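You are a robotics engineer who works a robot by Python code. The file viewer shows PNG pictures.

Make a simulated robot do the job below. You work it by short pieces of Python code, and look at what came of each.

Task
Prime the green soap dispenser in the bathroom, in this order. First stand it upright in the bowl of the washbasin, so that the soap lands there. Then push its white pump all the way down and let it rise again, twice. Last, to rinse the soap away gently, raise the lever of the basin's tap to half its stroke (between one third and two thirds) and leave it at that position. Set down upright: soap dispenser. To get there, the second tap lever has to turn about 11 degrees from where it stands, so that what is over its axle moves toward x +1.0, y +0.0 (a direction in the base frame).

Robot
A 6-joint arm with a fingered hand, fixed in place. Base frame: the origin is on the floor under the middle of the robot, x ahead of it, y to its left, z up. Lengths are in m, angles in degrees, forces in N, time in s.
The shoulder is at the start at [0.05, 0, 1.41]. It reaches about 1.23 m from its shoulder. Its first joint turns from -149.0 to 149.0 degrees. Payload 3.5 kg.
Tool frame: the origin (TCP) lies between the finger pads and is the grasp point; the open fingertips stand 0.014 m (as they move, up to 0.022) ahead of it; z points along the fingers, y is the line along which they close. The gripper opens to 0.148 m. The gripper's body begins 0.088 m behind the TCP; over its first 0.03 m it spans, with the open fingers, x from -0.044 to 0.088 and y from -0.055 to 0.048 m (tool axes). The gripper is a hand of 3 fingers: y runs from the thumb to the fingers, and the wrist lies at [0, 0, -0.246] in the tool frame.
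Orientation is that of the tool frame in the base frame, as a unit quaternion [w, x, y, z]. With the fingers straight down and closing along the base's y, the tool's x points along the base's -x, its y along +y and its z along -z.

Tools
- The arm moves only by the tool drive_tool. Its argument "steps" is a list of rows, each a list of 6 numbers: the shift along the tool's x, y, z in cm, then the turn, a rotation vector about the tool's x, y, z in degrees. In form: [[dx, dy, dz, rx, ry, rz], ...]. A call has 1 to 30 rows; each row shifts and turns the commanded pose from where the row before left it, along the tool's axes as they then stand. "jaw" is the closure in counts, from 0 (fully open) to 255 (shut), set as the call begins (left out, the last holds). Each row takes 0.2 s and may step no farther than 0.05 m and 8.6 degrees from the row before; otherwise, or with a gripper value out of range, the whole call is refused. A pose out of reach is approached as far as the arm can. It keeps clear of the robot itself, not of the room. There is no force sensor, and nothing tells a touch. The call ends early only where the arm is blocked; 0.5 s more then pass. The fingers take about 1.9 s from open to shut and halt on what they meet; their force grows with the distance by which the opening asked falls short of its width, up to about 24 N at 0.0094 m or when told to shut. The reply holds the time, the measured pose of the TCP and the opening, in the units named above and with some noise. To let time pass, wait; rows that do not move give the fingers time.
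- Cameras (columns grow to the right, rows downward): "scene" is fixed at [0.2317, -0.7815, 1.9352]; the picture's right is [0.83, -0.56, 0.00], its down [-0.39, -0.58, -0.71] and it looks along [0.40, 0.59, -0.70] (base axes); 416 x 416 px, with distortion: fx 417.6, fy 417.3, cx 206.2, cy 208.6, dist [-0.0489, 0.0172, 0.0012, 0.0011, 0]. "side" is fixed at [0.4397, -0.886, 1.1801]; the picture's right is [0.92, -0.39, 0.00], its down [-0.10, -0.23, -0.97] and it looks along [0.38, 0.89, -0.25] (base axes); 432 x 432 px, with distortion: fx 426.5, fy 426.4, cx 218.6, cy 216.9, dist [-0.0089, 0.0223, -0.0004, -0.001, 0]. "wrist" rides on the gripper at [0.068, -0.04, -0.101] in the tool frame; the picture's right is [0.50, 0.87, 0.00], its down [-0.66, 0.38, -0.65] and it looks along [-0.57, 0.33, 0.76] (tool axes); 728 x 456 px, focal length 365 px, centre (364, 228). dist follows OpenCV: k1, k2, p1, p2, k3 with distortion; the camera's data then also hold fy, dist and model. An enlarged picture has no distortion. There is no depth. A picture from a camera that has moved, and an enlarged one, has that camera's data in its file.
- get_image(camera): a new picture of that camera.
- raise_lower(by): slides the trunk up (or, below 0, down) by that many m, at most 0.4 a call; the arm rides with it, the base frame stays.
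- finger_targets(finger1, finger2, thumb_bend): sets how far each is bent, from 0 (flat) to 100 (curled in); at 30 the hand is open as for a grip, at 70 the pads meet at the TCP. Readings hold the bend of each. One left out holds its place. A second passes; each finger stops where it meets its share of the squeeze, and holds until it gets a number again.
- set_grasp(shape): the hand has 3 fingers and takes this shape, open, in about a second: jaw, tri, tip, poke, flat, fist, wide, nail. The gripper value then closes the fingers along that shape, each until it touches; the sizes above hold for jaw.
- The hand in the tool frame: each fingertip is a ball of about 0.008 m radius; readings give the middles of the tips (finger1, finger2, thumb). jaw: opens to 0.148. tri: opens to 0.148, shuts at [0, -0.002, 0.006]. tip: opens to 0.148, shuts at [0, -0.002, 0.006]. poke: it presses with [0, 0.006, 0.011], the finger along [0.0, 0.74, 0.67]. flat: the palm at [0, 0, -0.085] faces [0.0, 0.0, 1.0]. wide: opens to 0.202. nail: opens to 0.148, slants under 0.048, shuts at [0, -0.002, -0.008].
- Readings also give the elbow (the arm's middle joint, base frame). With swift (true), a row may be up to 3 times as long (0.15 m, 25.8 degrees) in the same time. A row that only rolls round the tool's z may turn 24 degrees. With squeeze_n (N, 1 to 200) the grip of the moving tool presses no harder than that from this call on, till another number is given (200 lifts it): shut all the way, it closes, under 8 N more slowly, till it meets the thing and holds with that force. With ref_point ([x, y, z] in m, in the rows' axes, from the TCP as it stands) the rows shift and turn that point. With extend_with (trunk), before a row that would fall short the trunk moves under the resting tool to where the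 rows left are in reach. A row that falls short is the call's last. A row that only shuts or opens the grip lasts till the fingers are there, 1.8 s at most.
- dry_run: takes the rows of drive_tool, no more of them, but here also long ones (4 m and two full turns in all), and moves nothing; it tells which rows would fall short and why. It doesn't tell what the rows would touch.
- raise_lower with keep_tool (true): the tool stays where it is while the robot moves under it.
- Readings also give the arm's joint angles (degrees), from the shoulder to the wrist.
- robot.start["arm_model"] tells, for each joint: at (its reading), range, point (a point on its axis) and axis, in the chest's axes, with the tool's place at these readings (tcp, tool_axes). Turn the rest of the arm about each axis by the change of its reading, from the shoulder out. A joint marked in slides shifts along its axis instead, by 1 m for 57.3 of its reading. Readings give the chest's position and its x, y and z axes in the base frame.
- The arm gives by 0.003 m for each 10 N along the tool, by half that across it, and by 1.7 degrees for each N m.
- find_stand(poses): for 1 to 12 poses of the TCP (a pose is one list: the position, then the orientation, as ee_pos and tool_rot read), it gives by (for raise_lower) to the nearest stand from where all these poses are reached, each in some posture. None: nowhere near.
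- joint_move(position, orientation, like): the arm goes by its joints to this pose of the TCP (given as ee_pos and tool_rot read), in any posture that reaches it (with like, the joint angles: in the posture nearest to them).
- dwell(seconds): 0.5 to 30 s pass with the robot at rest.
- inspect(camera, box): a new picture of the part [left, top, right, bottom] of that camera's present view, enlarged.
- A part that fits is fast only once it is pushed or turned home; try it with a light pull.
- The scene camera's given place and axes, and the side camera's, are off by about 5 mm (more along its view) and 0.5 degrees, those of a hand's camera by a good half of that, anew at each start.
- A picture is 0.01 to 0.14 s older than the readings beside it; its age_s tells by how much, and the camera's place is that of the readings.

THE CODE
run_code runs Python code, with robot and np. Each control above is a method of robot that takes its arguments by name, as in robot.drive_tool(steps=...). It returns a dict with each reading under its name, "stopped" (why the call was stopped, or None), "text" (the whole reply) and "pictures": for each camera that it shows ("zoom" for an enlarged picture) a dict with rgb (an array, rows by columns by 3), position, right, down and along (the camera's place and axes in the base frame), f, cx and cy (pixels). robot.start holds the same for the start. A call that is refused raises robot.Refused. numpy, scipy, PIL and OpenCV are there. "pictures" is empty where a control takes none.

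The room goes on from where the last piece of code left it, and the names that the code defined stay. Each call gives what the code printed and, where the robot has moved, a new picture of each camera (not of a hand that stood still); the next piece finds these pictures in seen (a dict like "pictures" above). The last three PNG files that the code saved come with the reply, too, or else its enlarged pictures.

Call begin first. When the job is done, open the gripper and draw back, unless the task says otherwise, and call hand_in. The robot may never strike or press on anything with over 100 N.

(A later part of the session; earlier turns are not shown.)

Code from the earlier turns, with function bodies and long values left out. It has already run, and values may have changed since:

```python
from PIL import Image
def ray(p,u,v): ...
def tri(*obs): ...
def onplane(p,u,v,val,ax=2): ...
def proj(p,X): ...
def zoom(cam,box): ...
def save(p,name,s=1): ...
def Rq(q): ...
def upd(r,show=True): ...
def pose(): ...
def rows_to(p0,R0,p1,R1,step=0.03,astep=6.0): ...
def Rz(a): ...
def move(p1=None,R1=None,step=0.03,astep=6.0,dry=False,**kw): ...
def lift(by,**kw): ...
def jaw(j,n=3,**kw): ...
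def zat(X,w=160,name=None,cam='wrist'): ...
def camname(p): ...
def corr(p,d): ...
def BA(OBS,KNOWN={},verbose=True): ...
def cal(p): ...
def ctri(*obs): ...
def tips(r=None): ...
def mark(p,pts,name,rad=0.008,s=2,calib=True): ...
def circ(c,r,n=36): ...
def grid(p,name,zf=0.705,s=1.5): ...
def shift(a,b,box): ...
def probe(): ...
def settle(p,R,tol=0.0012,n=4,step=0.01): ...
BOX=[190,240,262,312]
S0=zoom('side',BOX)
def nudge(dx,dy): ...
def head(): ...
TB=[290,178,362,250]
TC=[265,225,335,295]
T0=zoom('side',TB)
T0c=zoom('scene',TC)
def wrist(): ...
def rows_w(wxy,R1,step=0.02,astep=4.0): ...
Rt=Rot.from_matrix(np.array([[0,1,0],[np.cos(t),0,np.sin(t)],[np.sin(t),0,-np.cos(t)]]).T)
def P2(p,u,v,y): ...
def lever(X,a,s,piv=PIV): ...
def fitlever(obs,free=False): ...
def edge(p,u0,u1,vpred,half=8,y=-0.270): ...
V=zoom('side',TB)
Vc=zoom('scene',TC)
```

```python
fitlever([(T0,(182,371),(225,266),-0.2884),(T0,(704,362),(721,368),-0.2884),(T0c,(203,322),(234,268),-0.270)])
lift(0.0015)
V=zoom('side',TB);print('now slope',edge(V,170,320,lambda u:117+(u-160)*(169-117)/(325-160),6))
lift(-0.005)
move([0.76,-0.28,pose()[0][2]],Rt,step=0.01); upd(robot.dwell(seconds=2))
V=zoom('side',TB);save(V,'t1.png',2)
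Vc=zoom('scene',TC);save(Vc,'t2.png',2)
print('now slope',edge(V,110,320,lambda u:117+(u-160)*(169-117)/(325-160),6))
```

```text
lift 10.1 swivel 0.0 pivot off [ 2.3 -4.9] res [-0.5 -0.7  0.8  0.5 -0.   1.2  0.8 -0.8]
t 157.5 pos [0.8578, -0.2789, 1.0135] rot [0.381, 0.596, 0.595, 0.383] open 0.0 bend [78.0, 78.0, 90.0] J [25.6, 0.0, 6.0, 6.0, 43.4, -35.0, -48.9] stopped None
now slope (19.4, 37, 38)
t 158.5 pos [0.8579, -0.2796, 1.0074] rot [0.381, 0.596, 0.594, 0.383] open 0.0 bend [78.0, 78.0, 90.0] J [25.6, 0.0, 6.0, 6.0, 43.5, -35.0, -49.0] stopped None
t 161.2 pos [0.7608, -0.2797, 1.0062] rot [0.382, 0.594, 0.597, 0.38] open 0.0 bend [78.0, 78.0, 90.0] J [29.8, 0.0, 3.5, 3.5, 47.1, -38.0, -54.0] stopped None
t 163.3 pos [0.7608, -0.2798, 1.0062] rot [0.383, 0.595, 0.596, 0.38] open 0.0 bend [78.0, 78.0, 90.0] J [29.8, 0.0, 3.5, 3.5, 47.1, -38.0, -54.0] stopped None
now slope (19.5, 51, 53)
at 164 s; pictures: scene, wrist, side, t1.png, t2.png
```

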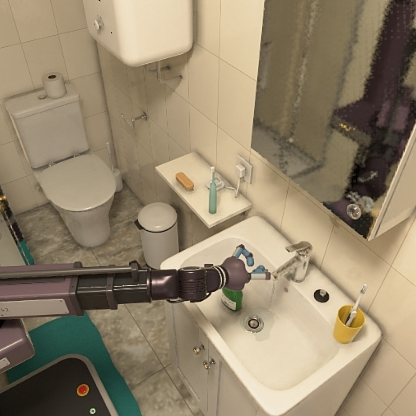

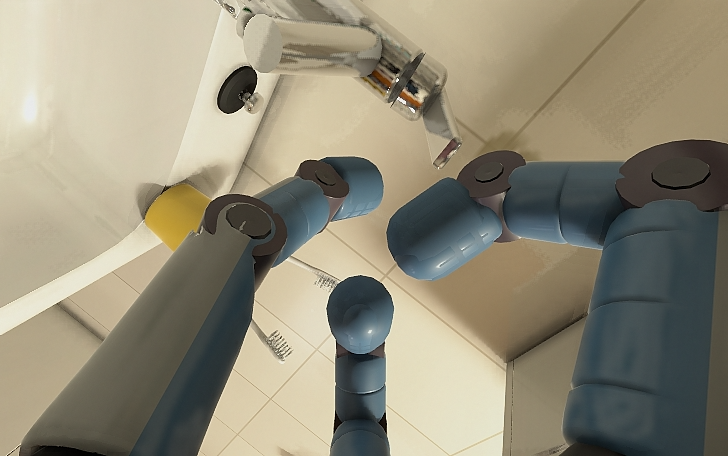

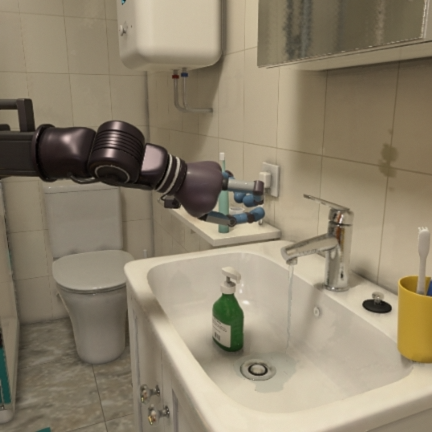

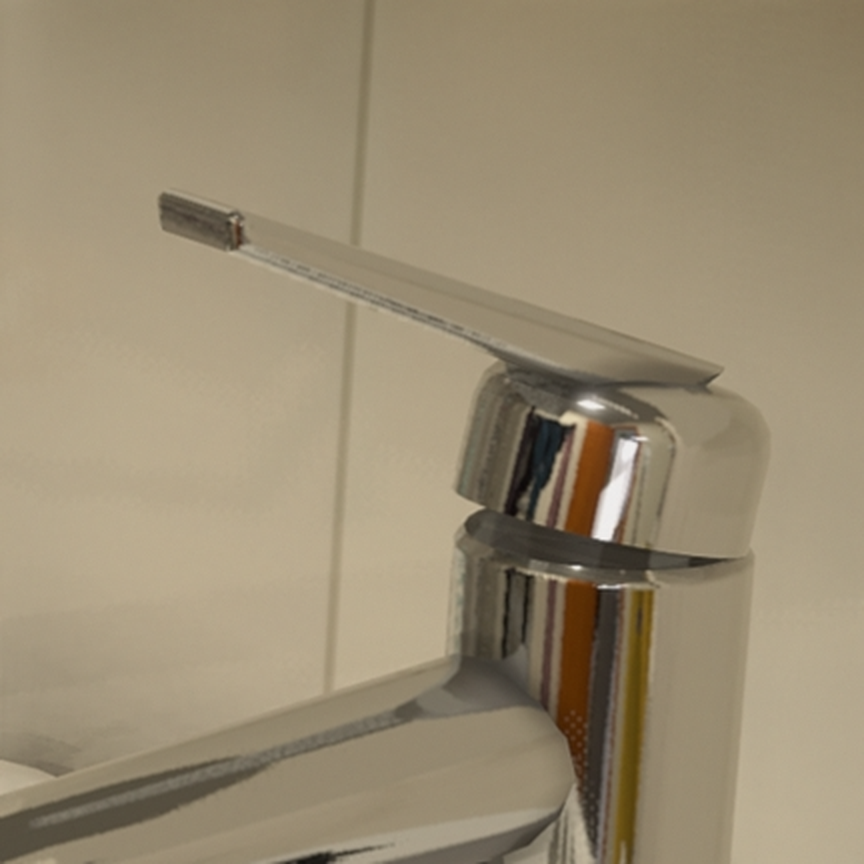

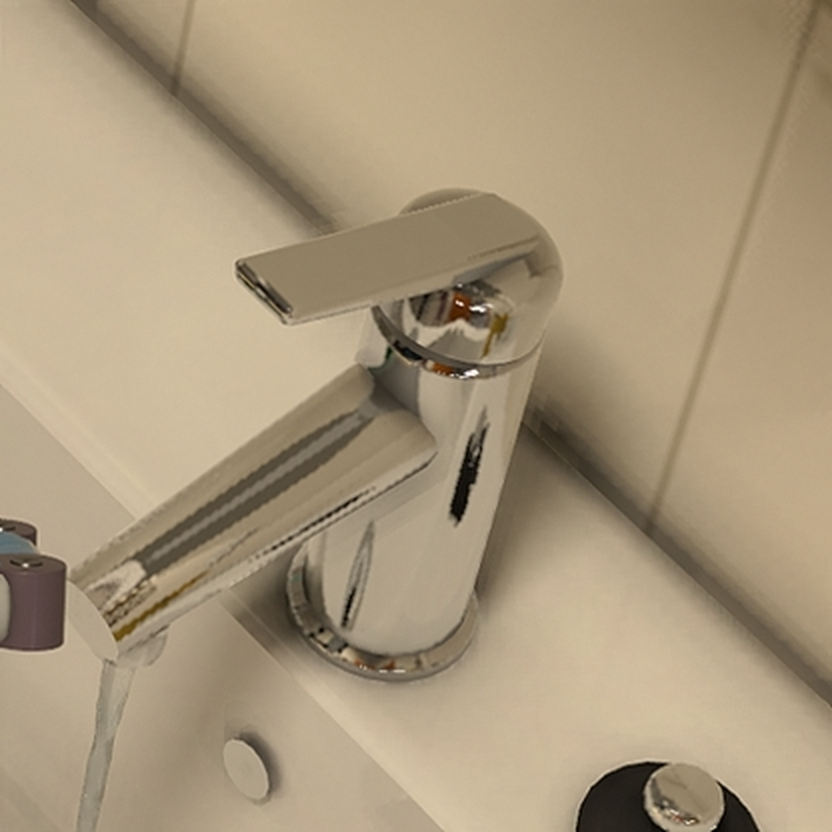

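```python
move([0.67,-0.28,pose()[0][2]],Rt,step=0.02)
lift(0.15)
upd(robot.set_grasp(shape='jaw')); jaw(0)
upd(robot.dwell(seconds=3))
V=zoom('side',TB);print('lever slope',edge(V,110,320,lambda u:117+(u-160)*(169-117)/(325-160),6),'rest 8.3')
fitlever([(T0,(182,371),(232,251),-0.2884),(T0,(704,362),(723,370),-0.2884),(T0c,(203,322),(237,262),-0.270)])
s,d,c=head()
F1=zoom('side',[150,130,432,412]);save(F1,'t1.png',2)
F2=zoom('scene',[150,140,390,380]);save(F2,'t2.png',2)
```

```text
t 169.0 pos [0.706, -0.2783, 1.0069] rot [0.379, 0.596, 0.597, 0.38] open 0.0 bend [78.0, 78.0, 90.0] J [32.7, 0.0, 2.2, 2.2, 48.9, -40.4, -56.4] stopped None
t 171.2 pos [0.7056, -0.2779, 1.1568] rot [0.379, 0.596, 0.597, 0.38] open 0.0 bend [78.0, 78.0, 90.0] J [32.7, 0.0, 2.1, 2.1, 48.9, -40.5, -56.4] stopped None
t 172.2 pos [0.7048, -0.2785, 1.1562] rot [0.379, 0.596, 0.597, 0.38] open 0.1427 bend [32.0, 32.0, 32.0] J [32.7, 0.0, 2.1, 2.1, 49.0, -40.5, -56.4] stopped None
t 173.1 pos [0.7048, -0.2785, 1.1562] rot [0.379, 0.596, 0.597, 0.38] open 0.1474 bend [30.0, 30.0, 30.0] J [32.7, 0.0, 2.1, 2.1, 49.0, -40.5, -56.4] stopped None
  tips [[0.0718, 0.0409, 0.0061], [-0.0707, 0.0406, 0.006], [0.0002, -0.0814, 0.0057]]
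t 176.2 pos [0.7048, -0.2785, 1.1562] rot [0.379, 0.596, 0.597, 0.38] open 0.1474 bend [30.0, 30.0, 30.0] J [32.7, 0.0, 2.1, 2.1, 49.0, -40.5, -56.4] stopped None
lever slope (19.5, 50, 53) rest 8.3
lift 11.6 swivel 0.1 pivot off [ 2.  -3.8] res [-0.9  0.   0.   0.2  1.6  0.2  0.7 -0.6]
   z 1.1562 spout px (-117.82, 132.33, 0.77) collar px (0.23, 0.08, 0.84) -> pump down mm 48.6 tips [[0.0718, 0.0409, 0.0061], [-0.0707, 0.0406, 0.006], [0.0002, -0.0814, 0.0057]]
at 177 s; pictures: scene, wrist, side, t1.png, t2.png
```

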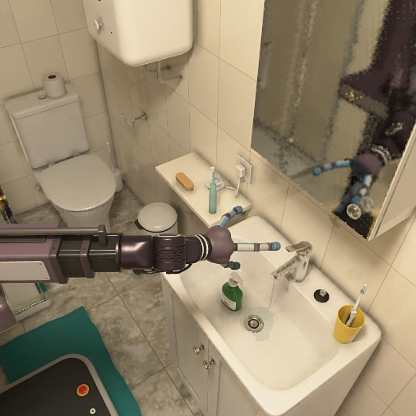

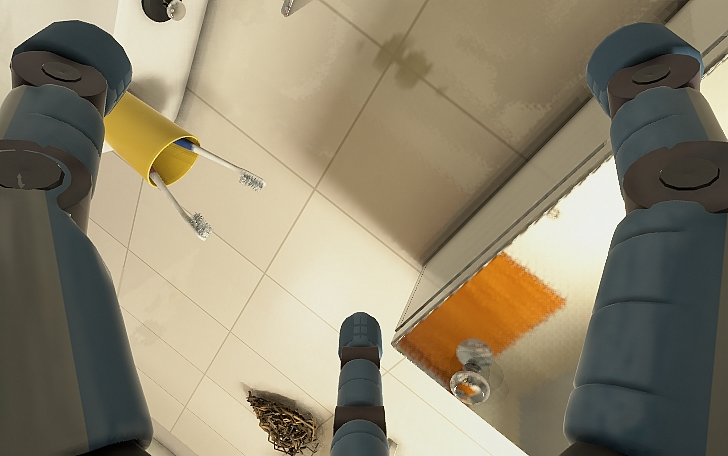

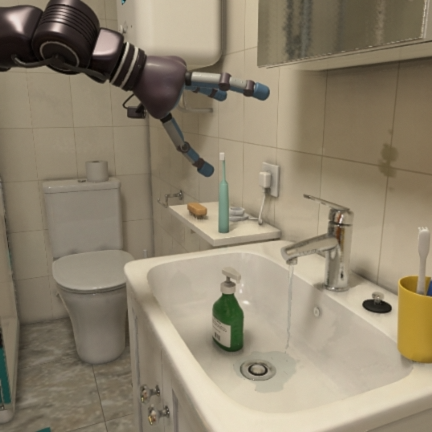

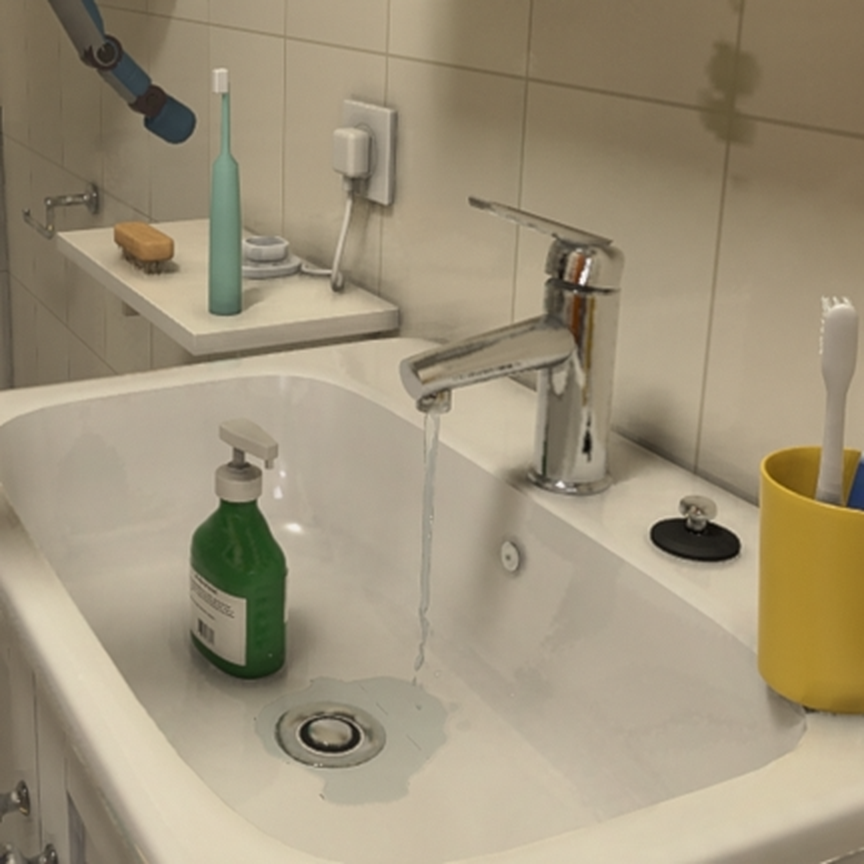

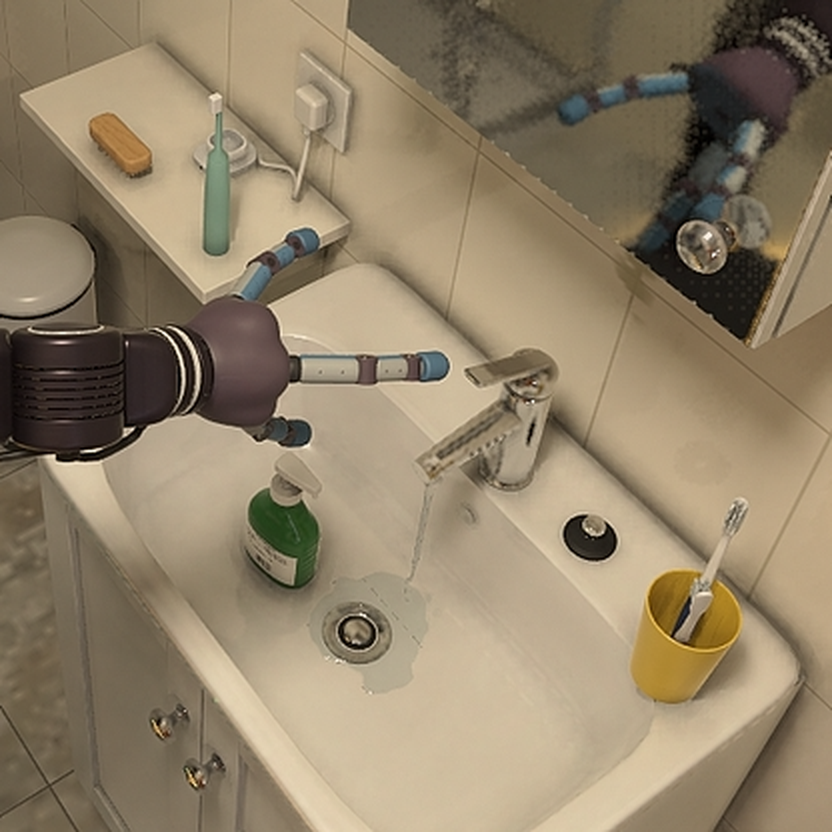

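```python
s=zoom('side',BOX)
Image.fromarray(np.hstack([S0['rgb'],s['rgb']])).save('cmp.png')
sub=lambda p:p['rgb'][170:300,240:340]
print(shift(sub(S0),sub(s),(28,35,70,92)))
```

```text
(-28.0, -35.0, 0.52)
at 181 s; pictures: cmp.png
```

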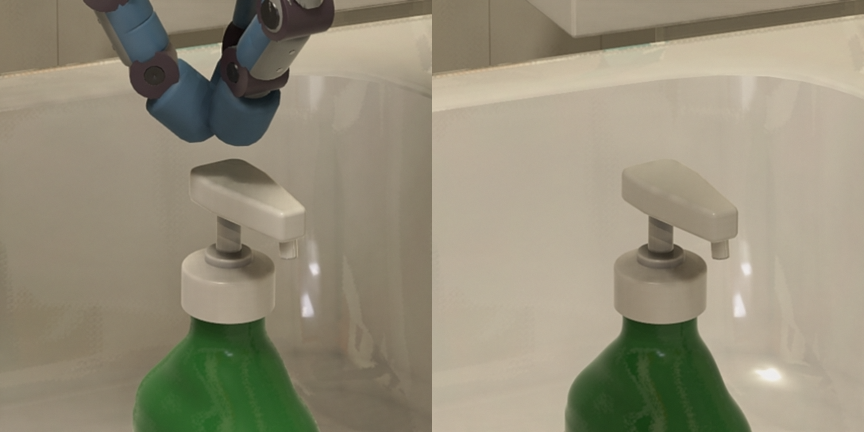

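Request:
hand_in()

```text
Handed in.
```

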